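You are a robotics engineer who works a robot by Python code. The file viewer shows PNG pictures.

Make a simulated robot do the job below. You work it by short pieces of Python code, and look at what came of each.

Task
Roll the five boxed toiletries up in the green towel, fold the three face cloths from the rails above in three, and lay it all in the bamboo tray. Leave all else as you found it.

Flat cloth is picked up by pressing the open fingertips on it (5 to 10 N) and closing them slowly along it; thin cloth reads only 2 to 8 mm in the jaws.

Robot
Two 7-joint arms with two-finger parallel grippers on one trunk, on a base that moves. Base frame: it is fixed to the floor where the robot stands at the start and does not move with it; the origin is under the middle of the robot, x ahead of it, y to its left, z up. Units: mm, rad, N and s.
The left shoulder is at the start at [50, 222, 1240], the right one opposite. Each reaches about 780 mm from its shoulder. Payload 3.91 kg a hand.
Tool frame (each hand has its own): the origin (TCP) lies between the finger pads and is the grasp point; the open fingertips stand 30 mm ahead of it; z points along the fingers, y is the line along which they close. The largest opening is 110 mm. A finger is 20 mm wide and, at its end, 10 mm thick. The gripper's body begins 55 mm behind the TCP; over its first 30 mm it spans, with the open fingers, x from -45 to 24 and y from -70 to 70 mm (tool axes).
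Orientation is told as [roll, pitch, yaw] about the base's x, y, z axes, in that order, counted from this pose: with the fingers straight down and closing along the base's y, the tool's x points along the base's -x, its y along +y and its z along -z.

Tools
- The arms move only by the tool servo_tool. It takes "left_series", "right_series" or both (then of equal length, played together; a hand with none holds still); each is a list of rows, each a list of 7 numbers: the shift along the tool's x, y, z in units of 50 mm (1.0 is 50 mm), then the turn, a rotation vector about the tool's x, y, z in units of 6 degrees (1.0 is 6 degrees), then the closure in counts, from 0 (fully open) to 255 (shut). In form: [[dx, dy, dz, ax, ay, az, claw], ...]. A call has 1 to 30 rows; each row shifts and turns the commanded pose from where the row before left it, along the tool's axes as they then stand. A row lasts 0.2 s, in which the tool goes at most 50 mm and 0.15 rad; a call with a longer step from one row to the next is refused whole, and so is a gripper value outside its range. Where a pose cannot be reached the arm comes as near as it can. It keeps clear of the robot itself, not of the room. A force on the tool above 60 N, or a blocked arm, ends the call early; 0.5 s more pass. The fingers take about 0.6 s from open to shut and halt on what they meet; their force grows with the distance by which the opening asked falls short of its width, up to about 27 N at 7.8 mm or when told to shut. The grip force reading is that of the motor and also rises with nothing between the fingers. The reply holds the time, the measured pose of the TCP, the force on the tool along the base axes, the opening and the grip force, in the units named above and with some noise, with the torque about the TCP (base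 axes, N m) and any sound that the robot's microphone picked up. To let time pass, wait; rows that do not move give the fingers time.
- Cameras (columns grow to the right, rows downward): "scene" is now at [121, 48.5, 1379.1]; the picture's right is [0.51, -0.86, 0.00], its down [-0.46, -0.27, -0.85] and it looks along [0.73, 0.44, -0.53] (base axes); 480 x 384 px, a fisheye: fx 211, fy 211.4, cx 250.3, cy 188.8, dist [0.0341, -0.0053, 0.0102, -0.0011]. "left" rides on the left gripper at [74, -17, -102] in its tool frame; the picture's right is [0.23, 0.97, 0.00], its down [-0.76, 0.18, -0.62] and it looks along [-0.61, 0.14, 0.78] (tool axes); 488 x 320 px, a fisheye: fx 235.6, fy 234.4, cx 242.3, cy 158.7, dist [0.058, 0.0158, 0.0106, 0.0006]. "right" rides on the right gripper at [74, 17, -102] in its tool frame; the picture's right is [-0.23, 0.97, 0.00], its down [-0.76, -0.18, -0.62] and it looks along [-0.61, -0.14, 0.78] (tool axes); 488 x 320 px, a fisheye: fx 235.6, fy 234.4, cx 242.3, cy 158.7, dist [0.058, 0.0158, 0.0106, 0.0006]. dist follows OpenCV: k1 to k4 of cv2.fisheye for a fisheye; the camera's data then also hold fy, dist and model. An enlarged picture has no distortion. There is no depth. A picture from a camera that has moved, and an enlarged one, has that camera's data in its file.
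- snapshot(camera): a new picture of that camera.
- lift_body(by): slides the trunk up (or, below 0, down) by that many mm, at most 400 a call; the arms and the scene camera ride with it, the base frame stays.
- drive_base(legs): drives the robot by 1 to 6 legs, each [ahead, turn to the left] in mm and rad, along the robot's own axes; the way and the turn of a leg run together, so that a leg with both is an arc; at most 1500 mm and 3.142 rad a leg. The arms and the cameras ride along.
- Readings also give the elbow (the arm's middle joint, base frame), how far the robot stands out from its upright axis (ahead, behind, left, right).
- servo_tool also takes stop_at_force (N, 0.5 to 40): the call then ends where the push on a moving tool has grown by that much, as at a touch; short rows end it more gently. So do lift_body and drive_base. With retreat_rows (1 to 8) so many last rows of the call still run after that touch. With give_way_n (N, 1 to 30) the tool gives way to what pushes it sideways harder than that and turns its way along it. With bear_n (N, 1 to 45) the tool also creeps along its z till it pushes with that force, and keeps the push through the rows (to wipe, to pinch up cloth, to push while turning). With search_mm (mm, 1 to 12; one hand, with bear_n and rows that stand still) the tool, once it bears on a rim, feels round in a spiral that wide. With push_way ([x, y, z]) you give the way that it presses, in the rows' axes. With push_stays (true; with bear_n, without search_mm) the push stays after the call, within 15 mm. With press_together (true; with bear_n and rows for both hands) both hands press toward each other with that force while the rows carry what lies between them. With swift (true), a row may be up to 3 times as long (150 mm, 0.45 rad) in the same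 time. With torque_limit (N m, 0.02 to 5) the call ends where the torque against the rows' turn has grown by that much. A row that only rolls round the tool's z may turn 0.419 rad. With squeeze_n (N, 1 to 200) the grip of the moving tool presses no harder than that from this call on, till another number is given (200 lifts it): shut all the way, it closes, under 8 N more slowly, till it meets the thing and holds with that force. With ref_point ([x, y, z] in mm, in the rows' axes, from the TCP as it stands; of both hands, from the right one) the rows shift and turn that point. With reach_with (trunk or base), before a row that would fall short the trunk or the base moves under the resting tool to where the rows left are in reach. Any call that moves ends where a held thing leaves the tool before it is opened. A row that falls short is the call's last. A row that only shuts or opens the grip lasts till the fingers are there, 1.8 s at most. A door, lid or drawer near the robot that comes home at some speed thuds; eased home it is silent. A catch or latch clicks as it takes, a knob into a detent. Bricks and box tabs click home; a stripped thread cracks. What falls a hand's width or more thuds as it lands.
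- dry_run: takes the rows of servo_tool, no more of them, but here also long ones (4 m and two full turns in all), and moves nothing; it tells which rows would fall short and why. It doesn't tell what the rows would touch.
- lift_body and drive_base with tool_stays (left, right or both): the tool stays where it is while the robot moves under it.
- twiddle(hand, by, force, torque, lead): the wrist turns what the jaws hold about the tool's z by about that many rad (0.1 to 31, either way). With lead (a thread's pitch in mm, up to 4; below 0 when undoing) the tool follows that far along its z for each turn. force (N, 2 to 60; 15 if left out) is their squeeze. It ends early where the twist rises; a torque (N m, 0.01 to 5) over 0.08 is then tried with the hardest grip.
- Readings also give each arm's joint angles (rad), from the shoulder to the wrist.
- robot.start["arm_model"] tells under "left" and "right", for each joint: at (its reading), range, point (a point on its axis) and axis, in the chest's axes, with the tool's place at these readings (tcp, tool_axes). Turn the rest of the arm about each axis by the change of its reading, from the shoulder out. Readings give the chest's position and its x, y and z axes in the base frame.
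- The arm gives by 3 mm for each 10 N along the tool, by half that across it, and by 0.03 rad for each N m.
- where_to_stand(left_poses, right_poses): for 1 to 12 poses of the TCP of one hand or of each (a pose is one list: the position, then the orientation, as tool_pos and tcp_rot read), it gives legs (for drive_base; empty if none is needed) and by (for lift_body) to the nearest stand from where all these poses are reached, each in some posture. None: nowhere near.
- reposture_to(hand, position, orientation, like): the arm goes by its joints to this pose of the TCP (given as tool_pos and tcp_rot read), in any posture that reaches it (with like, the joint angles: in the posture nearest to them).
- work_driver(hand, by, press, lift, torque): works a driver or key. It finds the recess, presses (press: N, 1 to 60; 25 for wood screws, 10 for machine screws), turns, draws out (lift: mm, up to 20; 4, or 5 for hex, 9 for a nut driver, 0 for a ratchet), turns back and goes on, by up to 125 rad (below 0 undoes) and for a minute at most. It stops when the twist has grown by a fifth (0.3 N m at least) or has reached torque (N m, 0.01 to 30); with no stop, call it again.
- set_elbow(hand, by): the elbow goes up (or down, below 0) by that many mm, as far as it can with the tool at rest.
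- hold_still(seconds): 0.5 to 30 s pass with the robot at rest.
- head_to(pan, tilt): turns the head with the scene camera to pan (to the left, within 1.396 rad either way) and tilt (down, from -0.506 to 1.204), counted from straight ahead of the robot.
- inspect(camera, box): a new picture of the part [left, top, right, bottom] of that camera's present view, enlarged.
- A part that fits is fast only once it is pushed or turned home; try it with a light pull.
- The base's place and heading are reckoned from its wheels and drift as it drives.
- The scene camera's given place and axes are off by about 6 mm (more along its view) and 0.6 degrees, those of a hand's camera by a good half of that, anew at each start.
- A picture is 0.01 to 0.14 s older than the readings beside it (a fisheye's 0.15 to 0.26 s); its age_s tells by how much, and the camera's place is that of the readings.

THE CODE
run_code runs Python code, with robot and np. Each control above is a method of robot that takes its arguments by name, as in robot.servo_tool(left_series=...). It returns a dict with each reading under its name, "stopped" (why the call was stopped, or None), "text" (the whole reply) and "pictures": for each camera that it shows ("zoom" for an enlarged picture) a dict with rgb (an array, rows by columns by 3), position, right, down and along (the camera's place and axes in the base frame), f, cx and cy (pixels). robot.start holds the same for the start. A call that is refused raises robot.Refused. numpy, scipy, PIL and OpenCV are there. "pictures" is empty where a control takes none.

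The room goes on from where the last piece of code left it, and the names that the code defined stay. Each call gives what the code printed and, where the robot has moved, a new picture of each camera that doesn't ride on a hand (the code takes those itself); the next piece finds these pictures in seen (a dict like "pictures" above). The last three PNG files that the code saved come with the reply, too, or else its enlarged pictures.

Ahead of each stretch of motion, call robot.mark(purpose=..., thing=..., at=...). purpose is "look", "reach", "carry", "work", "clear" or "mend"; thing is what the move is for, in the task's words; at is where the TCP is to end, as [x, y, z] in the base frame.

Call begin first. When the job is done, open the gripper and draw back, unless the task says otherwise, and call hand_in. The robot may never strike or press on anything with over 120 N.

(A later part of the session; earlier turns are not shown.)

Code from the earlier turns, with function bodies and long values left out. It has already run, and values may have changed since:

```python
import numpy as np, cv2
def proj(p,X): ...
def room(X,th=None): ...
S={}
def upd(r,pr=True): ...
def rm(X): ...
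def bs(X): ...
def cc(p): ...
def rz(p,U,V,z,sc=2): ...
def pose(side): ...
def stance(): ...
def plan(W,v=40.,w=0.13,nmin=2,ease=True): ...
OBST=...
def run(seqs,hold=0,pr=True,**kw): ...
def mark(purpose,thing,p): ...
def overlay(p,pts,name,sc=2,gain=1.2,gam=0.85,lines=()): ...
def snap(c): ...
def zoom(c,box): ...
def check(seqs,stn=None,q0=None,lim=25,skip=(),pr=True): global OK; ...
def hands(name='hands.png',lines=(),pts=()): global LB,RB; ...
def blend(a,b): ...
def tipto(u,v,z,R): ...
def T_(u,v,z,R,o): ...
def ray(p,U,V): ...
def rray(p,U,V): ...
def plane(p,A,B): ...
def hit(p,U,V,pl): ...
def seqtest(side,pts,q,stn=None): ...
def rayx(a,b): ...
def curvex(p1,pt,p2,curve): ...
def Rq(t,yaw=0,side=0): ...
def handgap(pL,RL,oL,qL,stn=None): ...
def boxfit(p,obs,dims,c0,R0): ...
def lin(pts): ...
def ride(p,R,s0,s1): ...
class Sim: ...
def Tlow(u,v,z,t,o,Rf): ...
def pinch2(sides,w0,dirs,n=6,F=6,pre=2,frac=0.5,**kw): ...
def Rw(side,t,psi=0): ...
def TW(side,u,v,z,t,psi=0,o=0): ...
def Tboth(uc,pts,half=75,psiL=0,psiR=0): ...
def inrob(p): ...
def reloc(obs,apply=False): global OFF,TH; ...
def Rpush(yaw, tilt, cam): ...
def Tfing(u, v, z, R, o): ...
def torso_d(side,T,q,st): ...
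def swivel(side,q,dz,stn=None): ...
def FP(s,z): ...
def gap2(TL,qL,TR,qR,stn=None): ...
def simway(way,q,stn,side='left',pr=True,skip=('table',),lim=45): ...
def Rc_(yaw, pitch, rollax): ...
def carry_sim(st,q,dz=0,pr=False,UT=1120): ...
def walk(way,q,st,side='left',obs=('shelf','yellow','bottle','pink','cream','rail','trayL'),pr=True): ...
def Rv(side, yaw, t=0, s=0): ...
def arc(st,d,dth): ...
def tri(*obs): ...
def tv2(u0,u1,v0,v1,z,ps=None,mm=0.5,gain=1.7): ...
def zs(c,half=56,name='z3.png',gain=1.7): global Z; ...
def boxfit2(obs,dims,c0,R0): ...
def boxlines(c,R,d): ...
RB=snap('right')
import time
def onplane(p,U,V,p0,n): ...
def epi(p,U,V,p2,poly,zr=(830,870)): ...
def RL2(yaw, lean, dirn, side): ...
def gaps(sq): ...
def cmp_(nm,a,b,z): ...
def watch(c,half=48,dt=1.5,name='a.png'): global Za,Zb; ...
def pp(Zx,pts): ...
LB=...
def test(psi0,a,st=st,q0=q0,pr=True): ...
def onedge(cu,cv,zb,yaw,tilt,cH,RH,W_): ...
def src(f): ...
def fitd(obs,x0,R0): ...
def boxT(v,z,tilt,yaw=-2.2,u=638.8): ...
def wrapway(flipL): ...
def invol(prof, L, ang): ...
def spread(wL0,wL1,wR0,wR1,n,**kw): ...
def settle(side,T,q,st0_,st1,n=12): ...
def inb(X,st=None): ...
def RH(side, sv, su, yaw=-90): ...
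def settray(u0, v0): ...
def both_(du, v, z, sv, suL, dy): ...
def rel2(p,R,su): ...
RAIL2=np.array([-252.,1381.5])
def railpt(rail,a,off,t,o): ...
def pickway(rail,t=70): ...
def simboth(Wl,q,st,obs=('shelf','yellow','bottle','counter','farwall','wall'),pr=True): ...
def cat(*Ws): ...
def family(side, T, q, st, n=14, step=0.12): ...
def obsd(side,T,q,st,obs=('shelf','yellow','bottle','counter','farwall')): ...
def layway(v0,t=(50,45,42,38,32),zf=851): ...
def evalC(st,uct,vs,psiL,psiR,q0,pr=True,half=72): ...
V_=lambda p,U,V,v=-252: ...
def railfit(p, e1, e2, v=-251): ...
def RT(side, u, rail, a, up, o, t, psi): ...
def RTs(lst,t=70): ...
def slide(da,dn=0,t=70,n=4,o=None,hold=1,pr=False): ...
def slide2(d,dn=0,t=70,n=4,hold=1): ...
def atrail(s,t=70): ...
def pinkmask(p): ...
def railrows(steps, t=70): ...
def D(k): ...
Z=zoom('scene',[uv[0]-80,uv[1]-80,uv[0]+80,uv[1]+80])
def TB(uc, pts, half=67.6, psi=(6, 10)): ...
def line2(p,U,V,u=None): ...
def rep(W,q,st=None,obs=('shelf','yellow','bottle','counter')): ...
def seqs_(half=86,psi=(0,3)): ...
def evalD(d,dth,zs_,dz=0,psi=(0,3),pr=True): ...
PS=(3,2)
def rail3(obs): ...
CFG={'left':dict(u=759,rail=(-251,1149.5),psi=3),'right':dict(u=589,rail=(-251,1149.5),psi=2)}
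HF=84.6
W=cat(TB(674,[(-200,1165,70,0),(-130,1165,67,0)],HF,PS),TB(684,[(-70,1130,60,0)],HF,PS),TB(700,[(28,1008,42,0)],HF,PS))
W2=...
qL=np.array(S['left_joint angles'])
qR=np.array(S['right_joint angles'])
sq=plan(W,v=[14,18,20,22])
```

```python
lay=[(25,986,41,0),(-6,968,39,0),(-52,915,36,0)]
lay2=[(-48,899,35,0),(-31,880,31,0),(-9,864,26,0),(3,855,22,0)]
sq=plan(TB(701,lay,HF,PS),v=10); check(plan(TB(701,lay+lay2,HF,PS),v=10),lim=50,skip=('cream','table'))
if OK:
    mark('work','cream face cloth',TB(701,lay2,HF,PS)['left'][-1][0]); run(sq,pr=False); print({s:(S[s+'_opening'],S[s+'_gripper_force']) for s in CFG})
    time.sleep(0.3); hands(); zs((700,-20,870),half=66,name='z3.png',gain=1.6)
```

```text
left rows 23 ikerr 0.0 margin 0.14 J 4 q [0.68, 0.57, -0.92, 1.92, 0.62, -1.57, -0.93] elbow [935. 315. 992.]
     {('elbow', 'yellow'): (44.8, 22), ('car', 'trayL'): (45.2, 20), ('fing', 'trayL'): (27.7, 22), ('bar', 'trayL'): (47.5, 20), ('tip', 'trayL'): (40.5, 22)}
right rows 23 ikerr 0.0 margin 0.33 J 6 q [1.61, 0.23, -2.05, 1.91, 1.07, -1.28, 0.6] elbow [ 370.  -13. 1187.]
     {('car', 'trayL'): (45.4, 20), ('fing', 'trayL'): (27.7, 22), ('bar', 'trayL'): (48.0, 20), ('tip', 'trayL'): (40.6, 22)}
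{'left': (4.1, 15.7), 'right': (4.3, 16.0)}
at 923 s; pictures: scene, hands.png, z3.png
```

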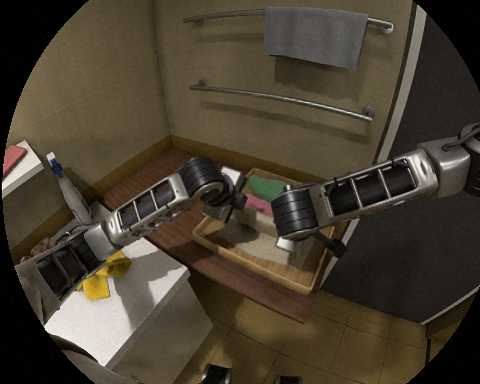

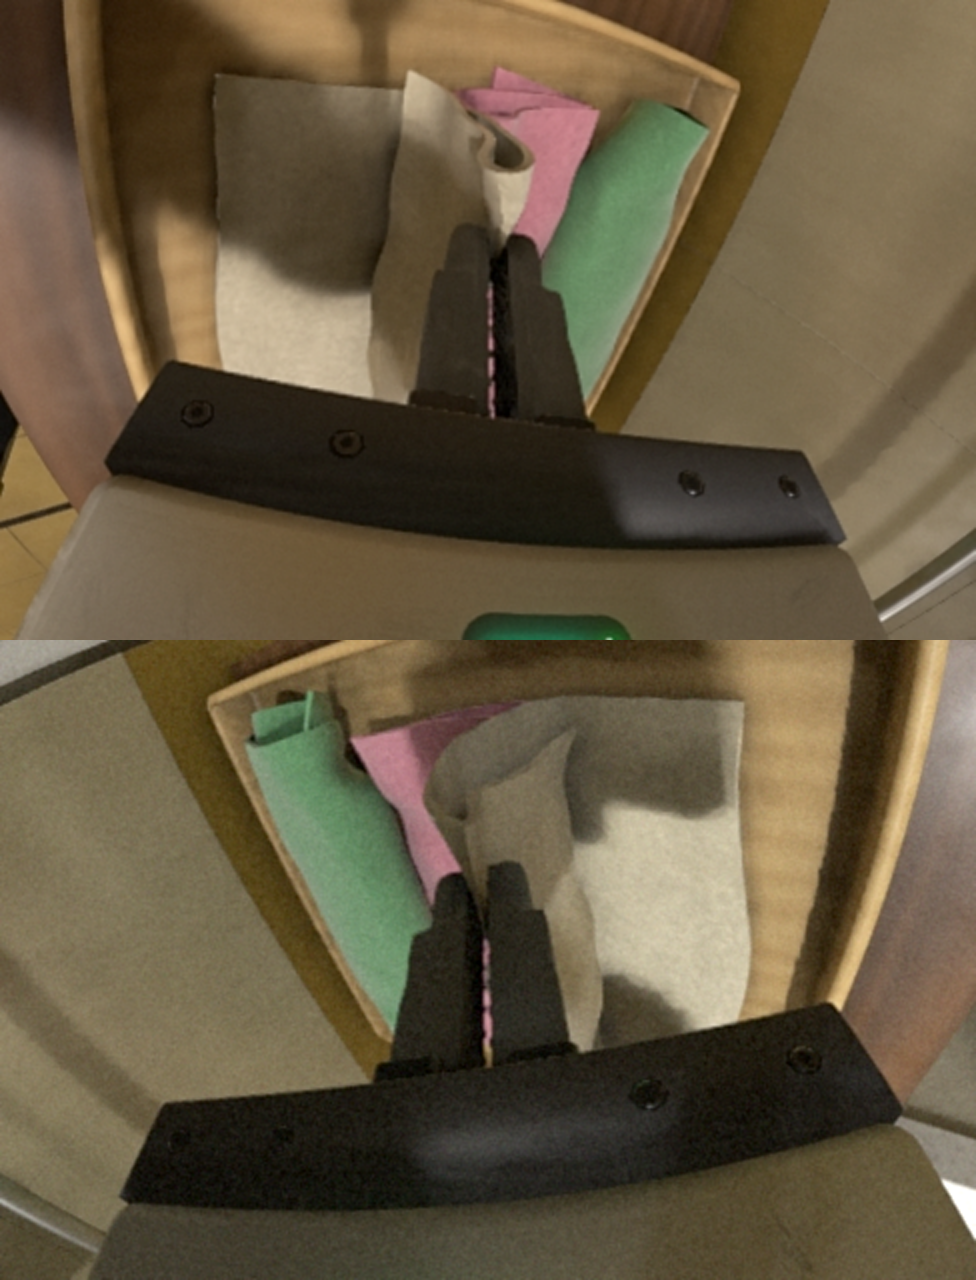

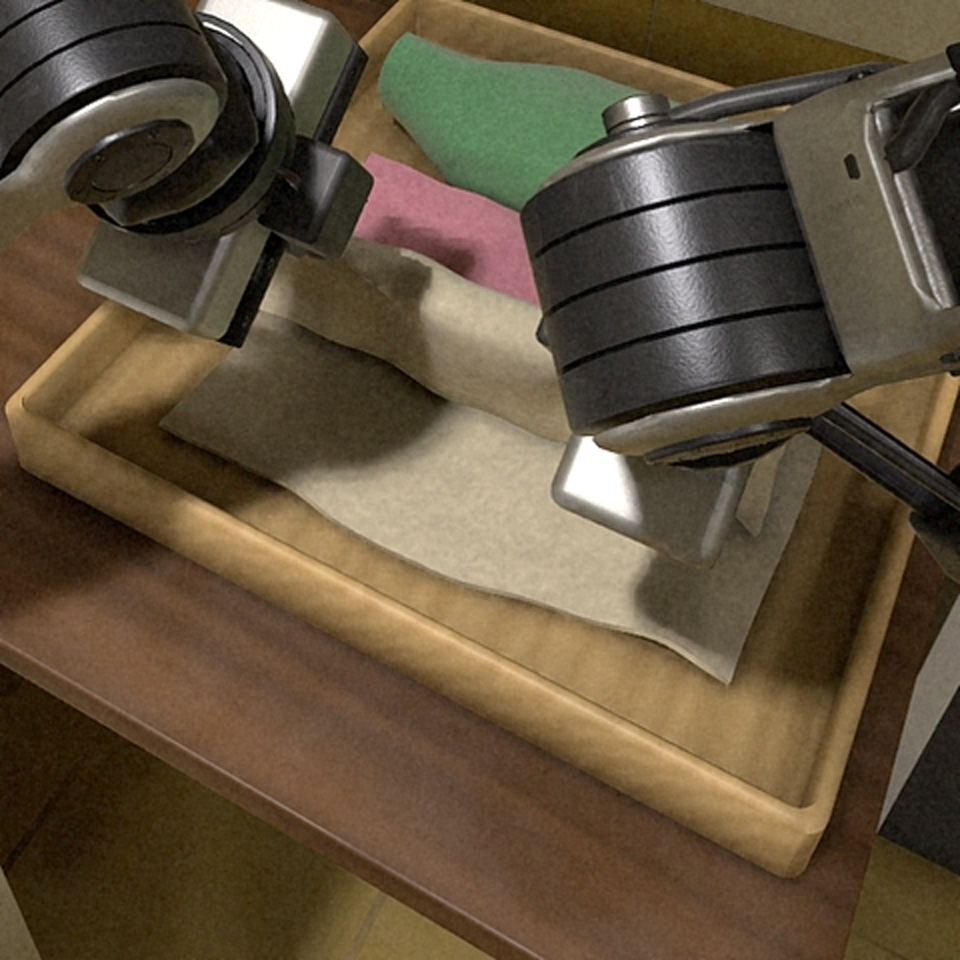

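```python
print('hem L',tri((LB,216,74),(Z,159,426)),'hem R',tri((RB,744,62),(Z,731,683)),'flap R',tri((RB,574,92),(Z,753,537)))
print([rz(LB,U,V,838).round(1).tolist() for U,V in[(218,180),(217,280),(220,360)]],[rz(RB,U,V,838).round(1).tolist() for U,V in[(740,170),(750,290),(746,370)]])
print('flap edge mid',[rz(Z,U,V,845).round(1).tolist() for U,V in[(300,327),(390,364),(450,400),(560,437)]],[rz(LB,U,V,845).round(1).tolist() for U,V in[(409,70),(388,220),(369,330)]])
```

```text
hem L (array([824.2,  17.6, 840.9]), np.float64(0.9)) hem R (array([576. ,  11.9, 842.1]), np.float64(1.0)) flap R (array([587.9, -52.9, 839.1]), np.float64(0.1))
[[784.3, 16.2, 838.0], [740.8, 19.6, 838.0], [697.4, 23.1, 838.0]] [[615.6, 11.5, 838.0], [669.7, 20.5, 838.0], [718.7, 25.7, 838.0]]
flap edge mid [[799.4, -54.6, 845.0], [753.6, -55.6, 845.0], [721.6, -50.8, 845.0], [672.7, -56.0, 845.0]] [[828.4, -54.3, 845.0], [762.3, -55.2, 845.0], [700.3, -51.8, 845.0]]
at 923 s; pictures: none, as the robot has not moved
```

```python
lay2=[(-44,900,35,0),(-27,882,31,0),(-6,865,26,0),(5,856,22,0)]
sq=plan(TB(701,lay2,HF,PS),v=8); check(sq,lim=50,skip=('cream','table'),pr=False)
if OK:
    run(sq,pr=False); print({s:(S[s+'_opening'],S[s+'_gripper_force']) for s in CFG})
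    time.sleep(0.3); hands(); zs((700,-20,860),half=62,name='z3.png',gain=1.6)
```

```text
{'left': (4.1, 15.5), 'right': (4.3, 15.5)}
at 926 s; pictures: scene, hands.png, z3.png
```

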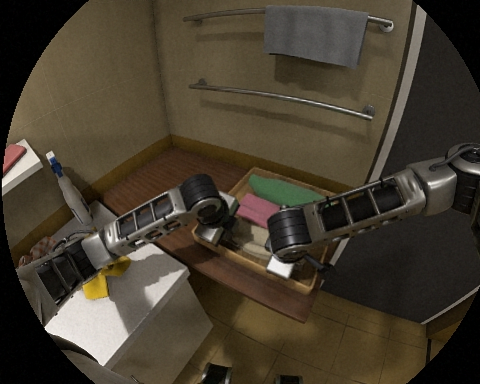

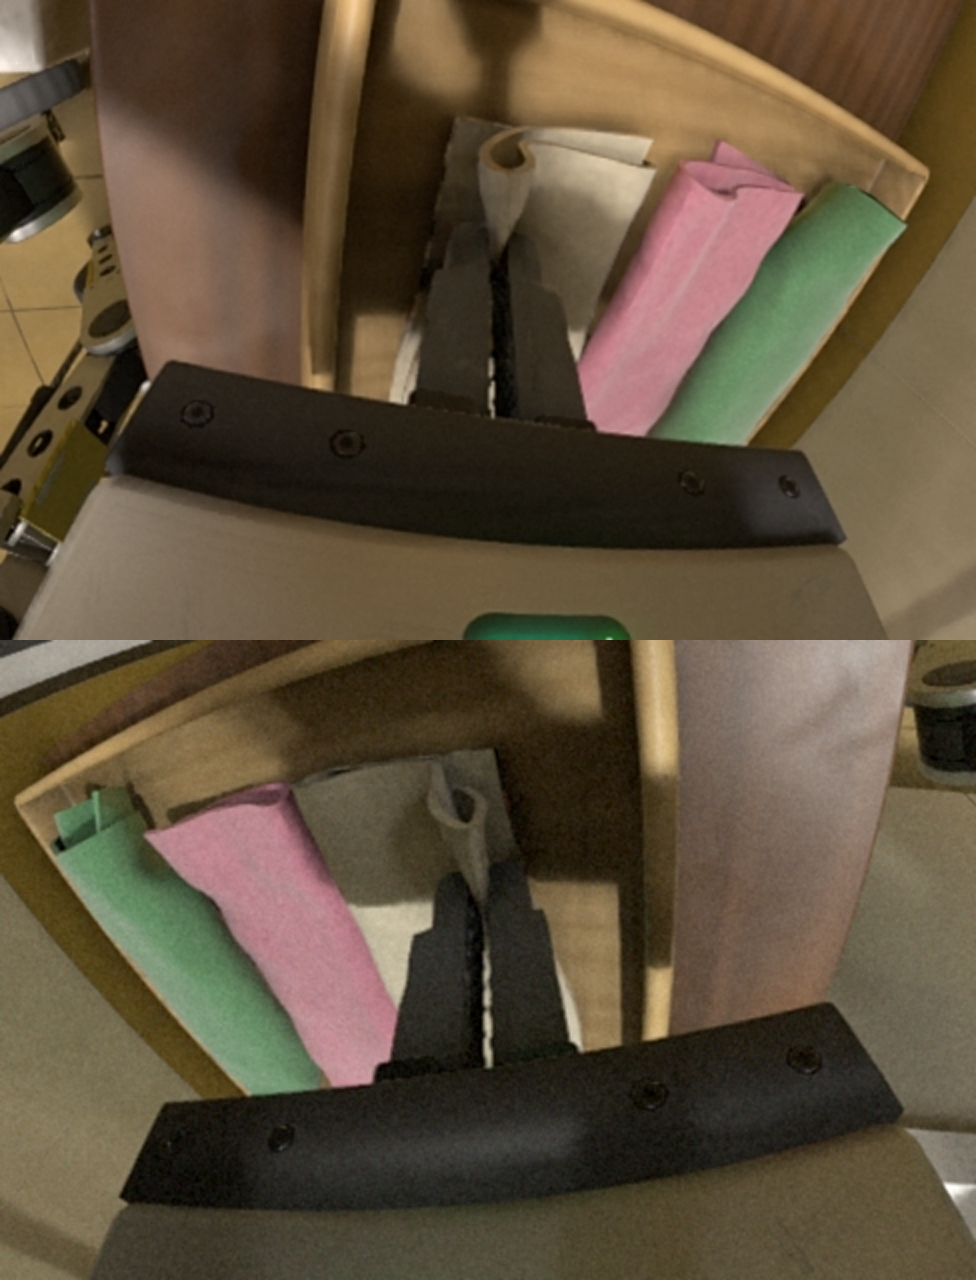

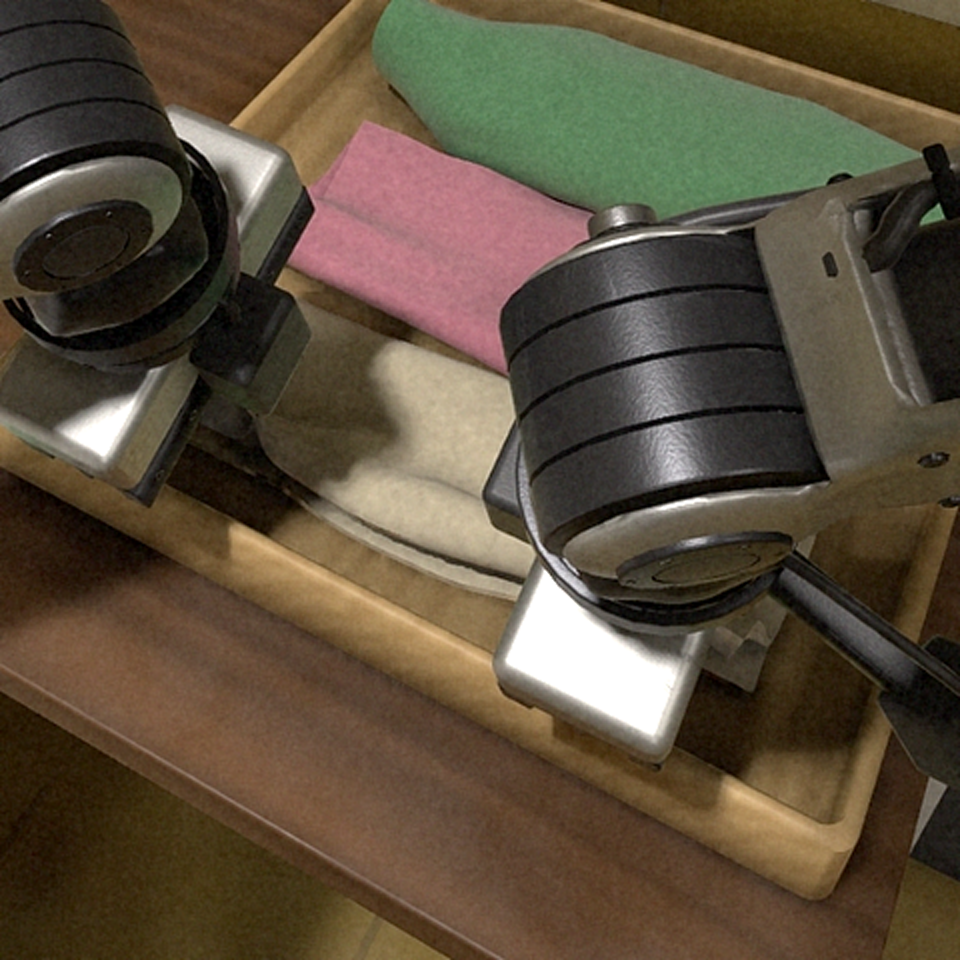

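```python
rel=[(5,856,22,16),(6,860,22,36),(5,890,23,44),(-10,935,30,48),(-70,1030,52,50)]
sq=plan(TB(701,rel,HF,PS),v=[0.01,2.5,12,22,30]) if False else None
rows0=TB(701,[(5,856,22,14),(5.3,857,22,26),(6,860,22,38)],HF,PS)
sq1=plan(TB(701,rel[2:],HF,PS),v=[12,22,30])
sq={s:rows0[s]+[(p,R,max(o,40)) for p,R,o in sq1[s] if (p+30*R[:,2])[2]>863] for s in CFG}
check(sq,lim=50,skip=('cream','table')); print([(p+30*R[:,2]).round().tolist() for p,R,o in sq['left']])
if OK:
    mark('clear','cream face cloth',sq['left'][-1][0]); run(sq,pr=False); print(S['left_opening'],S['right_opening'])
    time.sleep(0.5); hands(); zs((700,-60,860),half=66,name='z3.png',gain=1.6)
```

```text
left rows 12 ikerr 0.0001 margin 0.35 J 6 q [0.85, 0.56, -0.79, 2.09, 0.49, -1.47, -0.88] elbow [ 946.  286. 1022.]
     {('tip', 'trayL'): (19.9, 2), ('fing', 'trayL'): (7.0, 2), ('bar', 'trayL'): (49.8, 0), ('car', 'trayL'): (47.5, 0), ('elbow', 'yellow'): (43.8, 0)}
right rows 12 ikerr 0.0001 margin 0.43 J 6 q [1.97, 0.22, -2.0, 2.05, 0.99, -1.58, 0.64] elbow [ 367.    7. 1291.]
     {('tip', 'trayL'): (19.9, 3), ('fing', 'trayL'): (7.0, 2), ('car', 'trayL'): (47.8, 0)}
[[786.0, 5.0, 856.0], [786.0, 5.0, 857.0], [786.0, 6.0, 860.0], [786.0, 5.0, 868.0], [786.0, 5.0, 882.0], [786.0, 4.0, 898.0], [786.0, -4.0, 920.0], [786.0, -14.0, 944.0], [786.0, -28.0, 970.0], [786.0, -47.0, 997.0], [786.0, -62.0, 1019.0], [786.0, -70.0, 1030.0]]
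51.0 51.3
at 929 s; pictures: scene, hands.png, z3.png
```

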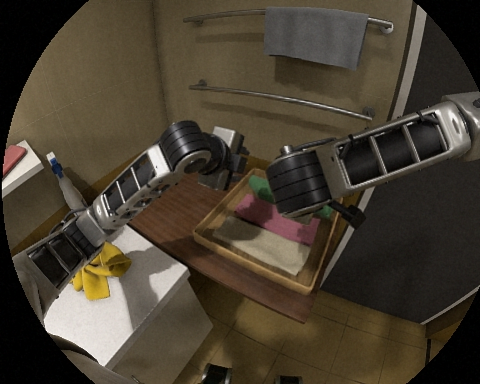

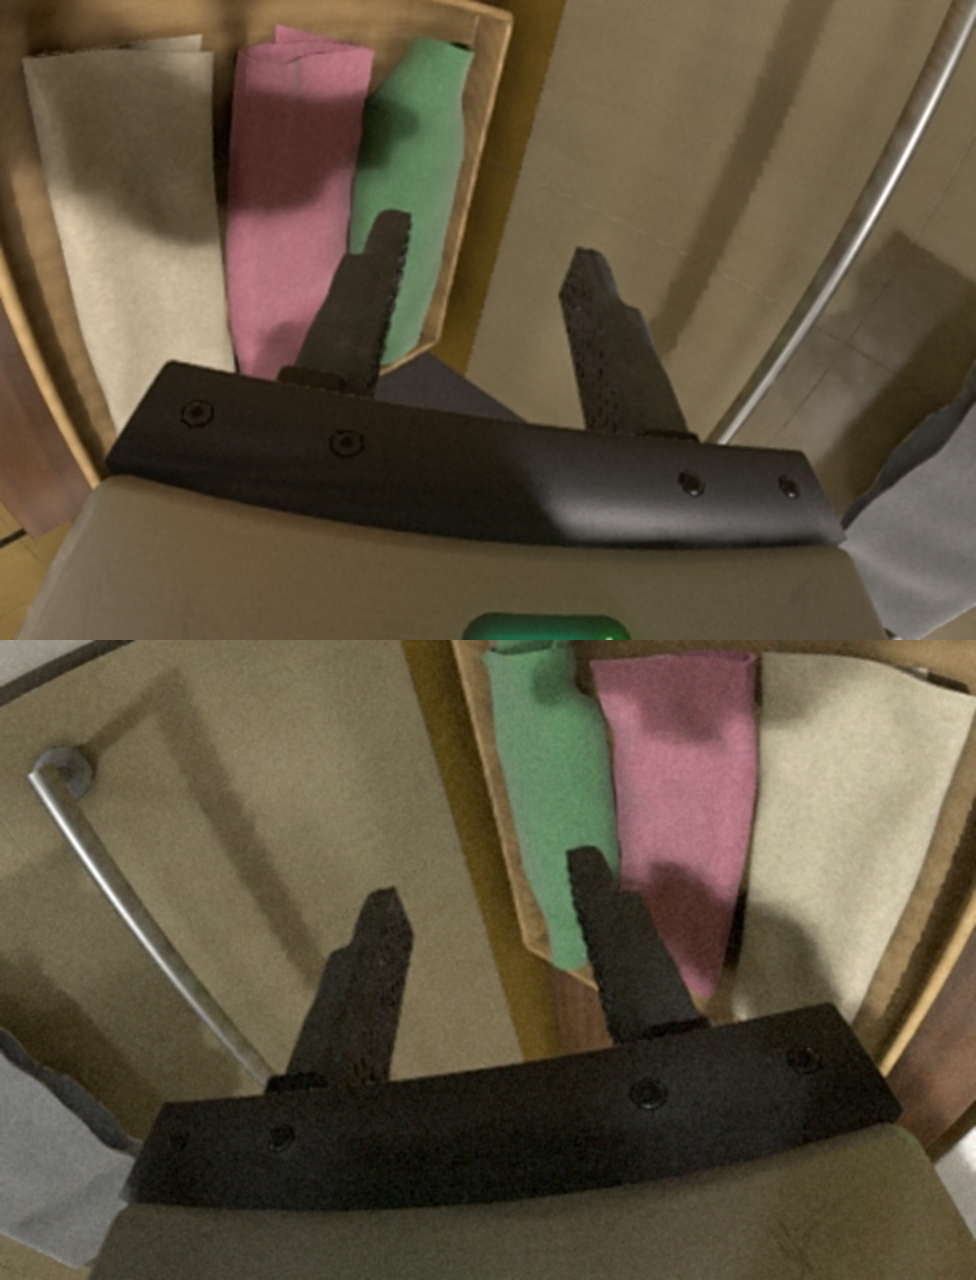

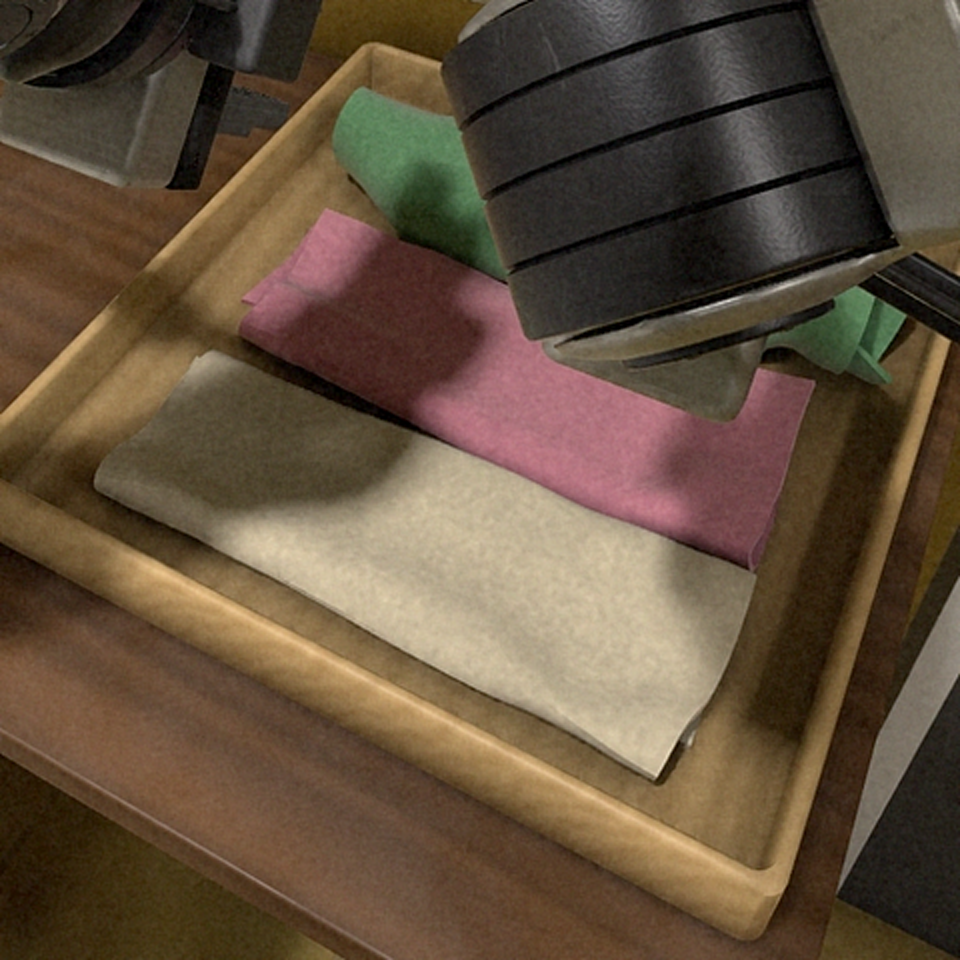

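```python
print('L near',tri((LB,23,60),(Z,95,484)),'L far',tri((LB,213,52),(Z,214,350)),'L flap',tri((LB,202,35),(Z,195,357)))
print('R near',tri((RB,975,58),(Z,656,778)),'R far',tri((RB,762,16),(Z,756,574)),'R hem',tri((RB,928,30),(Z,692,745)))
print('near',[rz(Z,U,V,846).round(0).tolist() for U,V in[(200,540),(320,602),(450,672),(570,728)]],'far',[rz(LB,U,V,849).round(0).tolist() for U,V in[(214,130),(222,250),(232,350)]],[rz(RB,U,V,849).round(0).tolist() for U,V in[(760,100),(752,210),(742,310)]])
ZG=zs((712,-245,1320),half=62,name='z3.png',gain=1.5)
```

```text
L near (array([822.9,  28.6, 854. ]), np.float64(0.4)) L far (array([820.5, -57.3, 854.5]), np.float64(0.8)) L flap (array([828.6, -53.5, 849.2]), np.float64(0.8))
R near (array([582. ,  33. , 848.8]), np.float64(0.8)) R far (array([574.4, -60.6, 853.1]), np.float64(0.8)) R hem (array([574.8,  12.3, 843.4]), np.float64(0.9))
near [[774.0, 26.0, 846.0], [719.0, 27.0, 846.0], [662.0, 30.0, 846.0], [616.0, 28.0, 846.0]] far [[778.0, -61.0, 849.0], [703.0, -62.0, 849.0], [622.0, -61.0, 849.0]] [[618.0, -62.0, 849.0], [685.0, -62.0, 849.0], [763.0, -60.0, 849.0]]
Traceback (most recent call last):
  File "code504", line 5, in <module>
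    ZG=zs((712,-245,1320),half=62,name='z3.png',gain=1.5)
  File "code238", line 8, in zs
    uv=proj(cc(snap('scene')),bs(np.array(c,float)))[0]; Z=zoom('scene',[uv[0]-half,uv[1]-half,uv[0]+half,uv[1]+half]); overlay(Z,[],name,gain=gain); return Z
                                                           ~~~~^^^^^^^^^^^^^^^^^^^^^^^^^^^^^^^^^^^^^^^^^^^^^^^^^^^^^^^
  File "code27", line 19, in zoom
    p=robot.inspect(camera=c,box=[int(x) for x in box])['pictures']['zoom']; p['cam']=c; return p
      ~~~~~~~~~~~~~^^^^^^^^^^^^^^^^^^^^^^^^^^^^^^^^^^^^
Refused: -25 is not a number from 0 to 384
at 929 s; pictures: none, as the robot has not moved
```

```python
def zs(c,half=56,name='z3.png',gain=1.7):
    global Z
    uv=proj(cc(snap('scene')),bs(np.array(c,float)))[0]; uv=np.clip(uv,[half,half],[480-half,384-half])
    Z=zoom('scene',[uv[0]-half,uv[1]-half,uv[0]+half,uv[1]+half]); overlay(Z,[],name,gain=gain); return Z
ZG=zs((712,-245,1320),half=64,name='z3.png',gain=1.5)
OBST.pop('cream',None)
qL=np.array(S['left_joint angles']); qR=np.array(S['right_joint angles']); st0=stance()
def evalG(d,z,dz=0,t=75,psi=PS,uc=712,zl=None):
    st=arc(st0,d,0); st=(st[0],st[1],st[2],z); q={'left':swivel('left',qL,dz) if dz else qL,'right':qR}
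    last={s:[ride(*pose(s),st0,st)+(50,)] for s in CFG}; print('d',d,'z',z,'dz',dz,'t',t)
    for nm,W in(('up',Tboth(uc,[(-140,1250,65,50),railpt(RAIL2,-100,0,t,50)],85,*psi)),('pick',Tboth(uc,[railpt(RAIL2,38,8,t,40),railpt(RAIL2,-15,0,t,0),(-130,1398,t-3,0)],85,*psi)),
                ('down',TB(701,[(-80,1330,62,0),(-40,1150,50,0),(-15,1030,42,0)],85,psi)),('lay',TB(701,[(-95,935,36,0),(-40,875,24,0),(-40,960,30,50)],85,psi))):
        W=cat(last,W); q,r=rep(W,q,st); last={s:[W[s][-1]] for s in W}; print('   ',nm,r)
evalG(0,1240); evalG(-40,1240); evalG(0,1240,dz=-30)
```

```text
d 0 z 1240 dz 0 t 75
    up ([0.43, 'r', 6, 0], 0.0, 99, 73, (43, 'shelf', 'l', 'elbow', 0), {'left': [907.0, 182.0, 1234.0], 'right': [331.0, 73.0, 1453.0]})
    pick ([0.42, 'r', 6, 2], 0.0, 99, 74, (87, 'shelf', 'l', 'elbow', 2), {'left': [915.0, 188.0, 1232.0], 'right': [331.0, 77.0, 1457.0]})
    down ([0.24, 'l', 6, 1], 0.0, 99, 74, (30, 'shelf', 'l', 'elbow', 1), {'left': [953.0, 318.0, 1063.0], 'right': [387.0, 4.0, 1327.0]})
    lay ([0.4, 'r', 3, 0], 0.0, 99, 74, (64, 'shelf', 'l', 'elbow', 0), {'left': [931.0, 293.0, 1055.0], 'right': [367.0, -10.0, 1287.0]})
d -40 z 1240 dz 0 t 75
    up ([0.44, 'r', 6, 0], 0.0, 99, 72, (57, 'shelf', 'l', 'elbow', 0), {'left': [884.0, 213.0, 1242.0], 'right': [335.0, 103.0, 1444.0]})
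    pick ([0.3, 'l', 2, 0], 0.0, 99, 74, (93, 'shelf', 'l', 'elbow', 2), {'left': [898.0, 222.0, 1242.0], 'right': [333.0, 107.0, 1448.0]})
    down ([0.37, 'l', 6, 1], 0.0, 99, 74, (39, 'shelf', 'l', 'elbow', 1), {'left': [940.0, 338.0, 1076.0], 'right': [367.0, 38.0, 1321.0]})
    lay ([0.43, 'r', 3, 0], 0.0, 99, 74, (66, 'shelf', 'l', 'elbow', 0), {'left': [915.0, 309.0, 1070.0], 'right': [354.0, 27.0, 1280.0]})
d 0 z 1240 dz -30 t 75
    up ([0.43, 'r', 6, 0], 0.0, 99, 73, (80, 'shelf', 'l', 'elbow', 0), {'left': [884.0, 169.0, 1217.0], 'right': [331.0, 73.0, 1453.0]})
    pick ([0.39, 'l', 2, 0], 0.0, 99, 74, (109, 'shelf', 'l', 'elbow', 2), {'left': [891.0, 173.0, 1214.0], 'right': [331.0, 77.0, 1457.0]})
    down ([0.15, 'l', 6, 1], 0.0, 99, 74, (70, 'shelf', 'l', 'elbow', 1), {'left': [920.0, 320.0, 1029.0], 'right': [387.0, 4.0, 1327.0]})
    lay ([0.38, 'l', 6, 2], 0.0, 99, 74, (72, 'yellow', 'l', 'elbow', 1), {'left': [902.0, 298.0, 1027.0], 'right': [367.0, -10.0, 1287.0]})
at 929 s; pictures: z3.png
```

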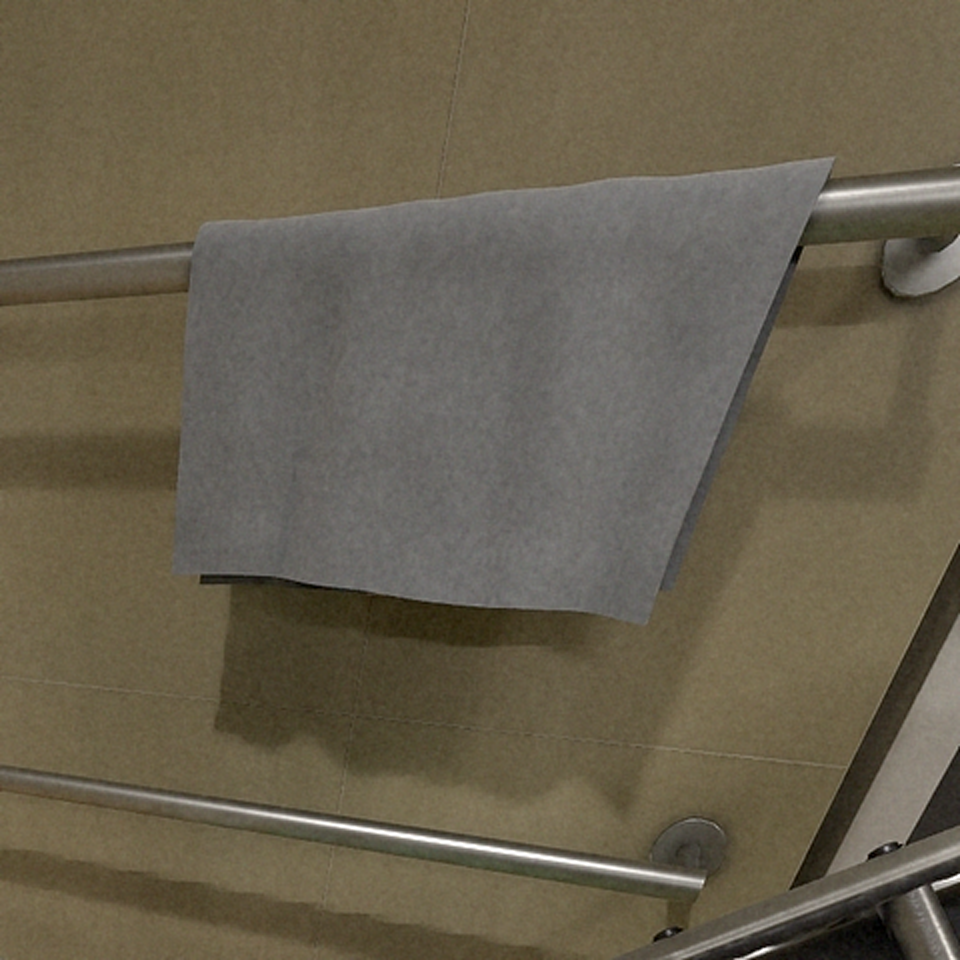

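```python
print('top',V_(ZG,203,223,-251),V_(ZG,835,157,-251),'front',V_(ZG,174,573,-240),V_(ZG,647,625,-240),'back',V_(ZG,201,583,-264),V_(ZG,671,590,-264))
print('rail2',railfit(ZG,(100,252),(100,299),-251),railfit(ZG,(870,176),(870,238),-251),'rail1',railfit(ZG,(100,780),(100,806),-251),railfit(ZG,(640,862),(640,890),-251))
uc=(V_(ZG,203,223,-251)[0]+V_(ZG,835,157,-251)[0])/2; print(uc)
TG=75
CFG={'left':dict(u=uc+85,rail=(-251,1382.0),psi=3),'right':dict(u=uc-85,rail=(-251,1382.0),psi=2)}
mark('reach','grey face cloth',RT('left',uc+85,(-251,1382),38,24,50,TG,3)[0])
upd(robot.lift_body(by=54),False); print(np.round(stance(),2),rm(S['left_elbow']))
W=cat(TB(uc,[(-135,1240,64,52)],85,PS),RTs([(-90,16,52),(-35,24,52)],TG))
sq=plan(W,v=[36,36,22]); check(sq,lim=60); print(gaps(sq))
```

```text
top [ 818.3 -251.  1393.1] [ 579.7 -251.  1393.3] front [ 819.7 -240.  1268.1] [ 589.7 -240.  1258.7] back [ 814.6 -264.  1262.5] [ 585.6 -264.  1269.8]
rail2 (np.float64(1379.6), np.float64(7.6)) (np.float64(1380.6), np.float64(7.4)) rail1 (np.float64(1151.8), np.float64(7.4)) (np.float64(1153.0), np.float64(6.4))
699.0
[ 513.57  401.99   -1.23 1240.8 ] [ 943.22  286.72 1076.  ]
left rows 13 ikerr 0.0001 margin 0.45 J 4 q [1.5, 0.18, -0.67, 1.36, 0.51, -1.27, -1.11] elbow [ 878.  164. 1237.]
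     {('elbow', 'shelf'): (47.9, 2), ('tip', 'grey'): (21.8, 12), ('tip', 'rail2'): (29.2, 12), ('fing', 'grey'): (50.1, 12), ('fing', 'rail2'): (57.8, 12)}
right rows 13 ikerr 0.0001 margin 0.44 J 6 q [2.33, 0.31, -1.91, 1.52, 0.98, -1.39, -0.03] elbow [ 324.   54. 1435.]
     {('tip', 'grey'): (21.9, 12), ('tip', 'rail2'): (29.4, 12), ('fing', 'grey'): (50.3, 12), ('fing', 'rail2'): (57.9, 12)}
(73, 'wrist', 'wrist')
at 930 s; pictures: scene
```

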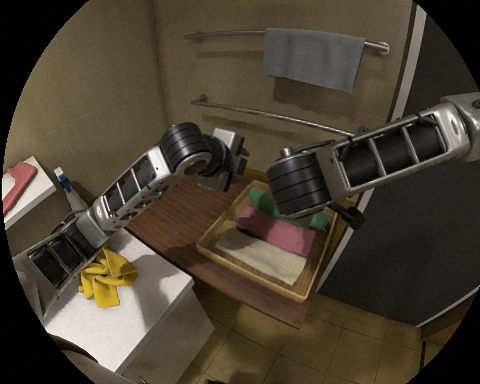

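```python
if OK:
    run(sq,hold=1); time.sleep(0.3); hands(); ZG=zs((700,-245,1320),half=56,name='z3.png',gain=1.5)
```

```text
t=933.1 stopped=None base=[159.0, 616.9, -0.613] chest z=1240.3
left: p=[ 784.01 -186.41 1397.9 ] z=[0.05, -0.96, -0.26] y=[0.0, -0.26, 0.97] F=[-0.48  3.29 -3.1 ] open=51.0 gf=0.0 elbow=[ 880.  166. 1238.]
     q=[1.51, 0.19, -0.68, 1.36, 0.52, -1.26, -1.11]
right: p=[ 611.65 -187.84 1397.2 ] z=[0.03, -0.96, -0.26] y=[0.0, 0.26, -0.97] F=[ 3.14  0.1  -3.6 ] open=51.3 gf=0.0 elbow=[ 323.   55. 1435.]
     q=[2.33, 0.31, -1.91, 1.52, 0.98, -1.39, -0.04]
  | left joints allow a turn about the tool's z of: [2.269, -4.712] | right joints allow a turn about the tool's z of: [4.189, -3.142] | stops so far: 3
   err {'left': [1.6, 1.3, 1.0], 'right': [-1.3, -0.1, 0.3]}
at 933 s; pictures: scene, hands.png, z3.png
```

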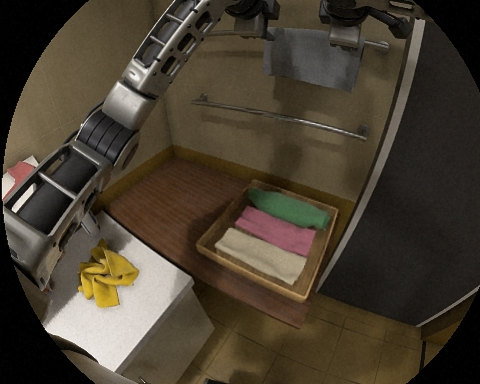

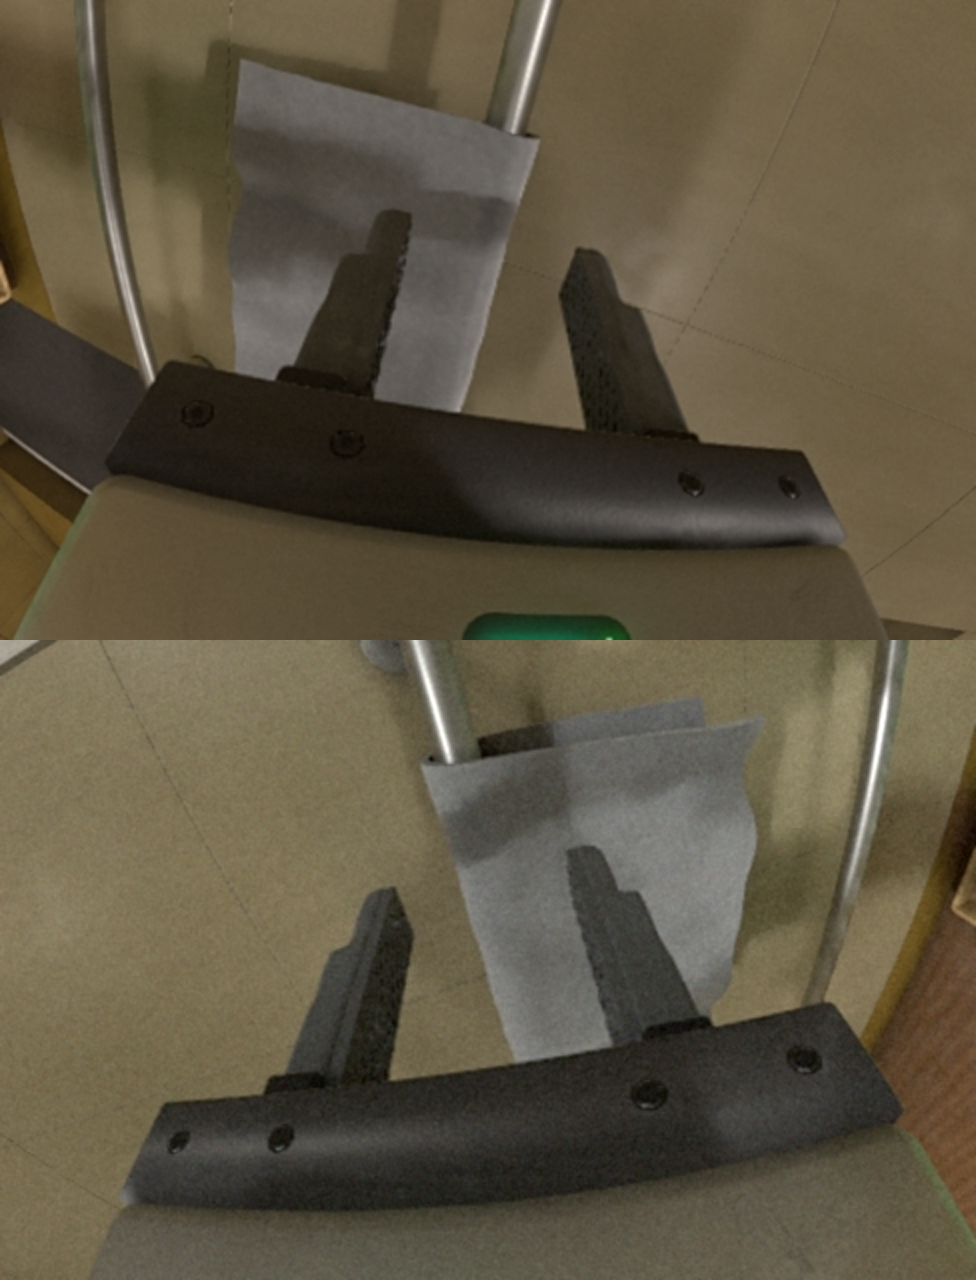

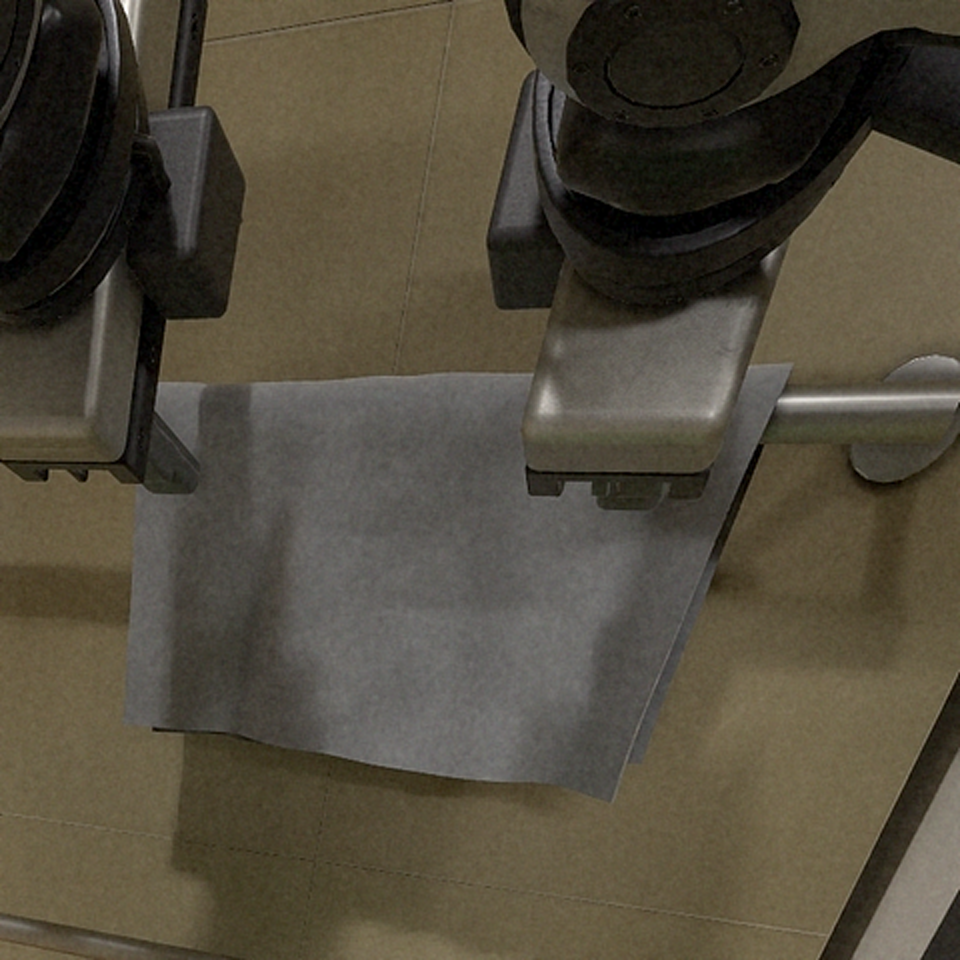

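```python
print('front L',tri((LB,240,59),(ZG,124,724)),'front R',tri((RB,766,77),(ZG,614,801)),'back R',tri((RB,700,58),(ZG,642,763)),'top R',tri((RB,422,122),(ZG,793,364)))
Zl=zoom('left',[228,10,293,75]); overlay(Zl,[],'a.png',gain=1.4); Zr=zoom('right',[190,5,255,70]); overlay(Zr,[],'b.png',gain=1.5);
```

```text
front L (array([ 822.8, -244. , 1267.5]), np.float64(0.3)) front R (array([ 588.3, -235.3, 1259.8]), np.float64(1.7)) back R (array([ 583.7, -265.1, 1269.7]), np.float64(1.3)) top R (array([ 579.2, -262.2, 1393.2]), np.float64(1.6))
at 933 s; pictures: a.png, b.png
```

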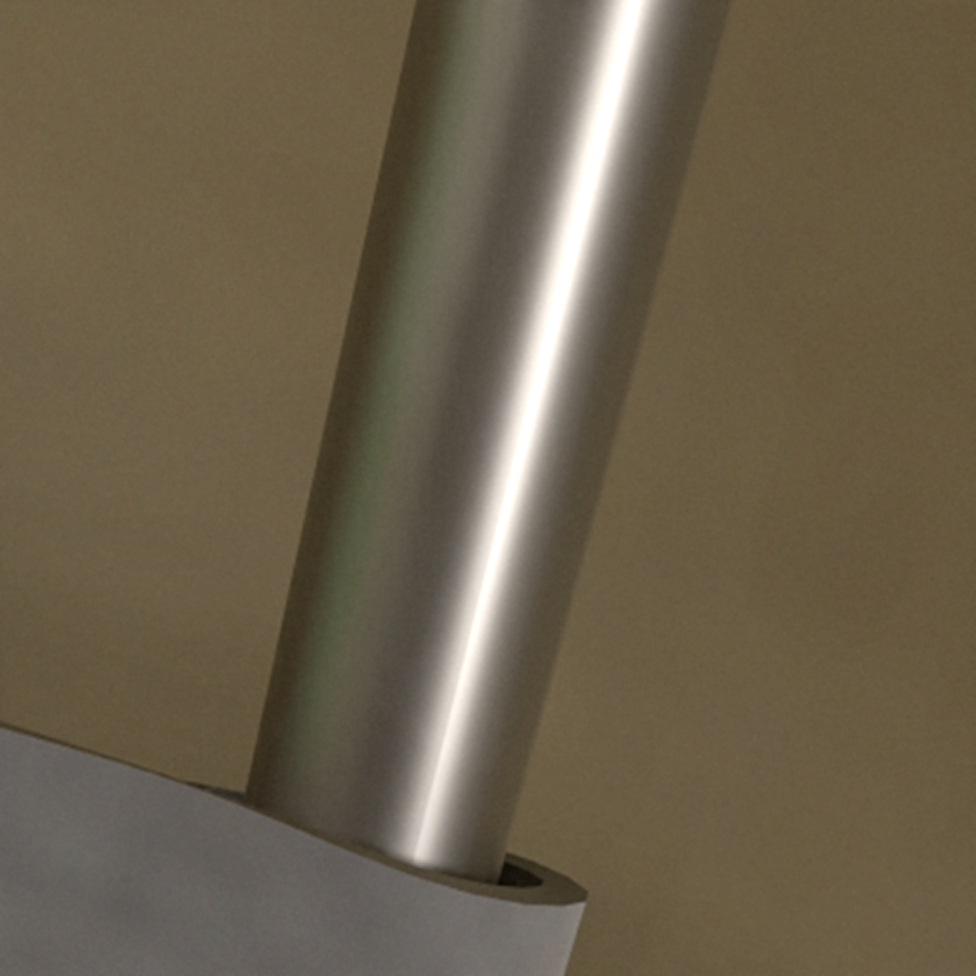

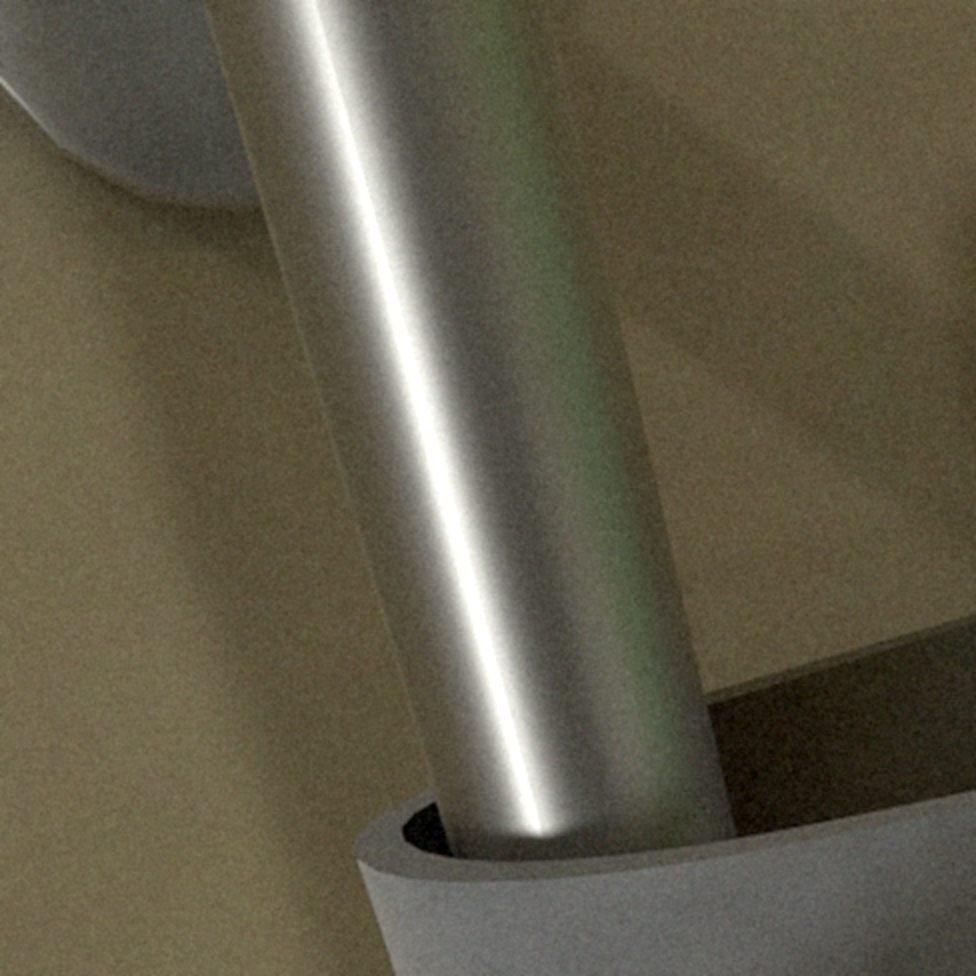

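```python
zl=railfit(Zl,(262,720),(525,780),-251); zr=railfit(Zr,(420,740),(708,700),-251); print(zl,zr)
CFG['left']['rail']=(-251,float(zl[0])-0.6); CFG['right']['rail']=(-251,float(zr[0])+0.3)
aL,aR=22,25
W={s:[RT(s,c['u'],c['rail'],a,up,o,TG,c['psi']) for a,up,o in[(-10,21,40),(2,17,33),(4,8.7,33),(8,8.7,33),((aL if s=='left' else aR),8.7,33)]] for s,c in CFG.items()}
sq=plan(W,v=[12,7,3,4,5]); check(sq,lim=12,skip=('grey','rail2'))
F0={s:room(S[s+'_wrist_force']) for s in CFG}
if OK:
    mark('work','grey face cloth',sq['left'][-1][0])
    run(sq,hold=2,pr=False); print([atrail(s,TG) for s in CFG],S['left_opening'],S['right_opening'],{s:(room(S[s+'_wrist_force'])-F0[s]).round(1) for s in CFG})
    time.sleep(0.6); hands(); ZG=zs((700,-245,1320),half=56,name='z3.png',gain=1.7)
```

```text
(np.float64(1380.5), np.float64(7.7)) (np.float64(1380.0), np.float64(8.0))
left rows 13 ikerr 0.0001 margin 0.49 J 2 q [1.53, 0.09, -0.71, 1.09, 0.49, -1.07, -1.16] elbow [ 853.  153. 1244.]
     {}
right rows 13 ikerr 0.0001 margin 0.61 J 3 q [2.23, 0.29, -1.95, 1.35, 0.92, -1.25, -0.08] elbow [ 335.   38. 1412.]
     {}
[(20.2, 10.8), (23.1, 12.2)] 33.5 33.5 {'left': array([ 1.7, -1.6,  3.6]), 'right': array([-1.5,  1. ,  4.6])}
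at 937 s; pictures: scene, hands.png, z3.png
```

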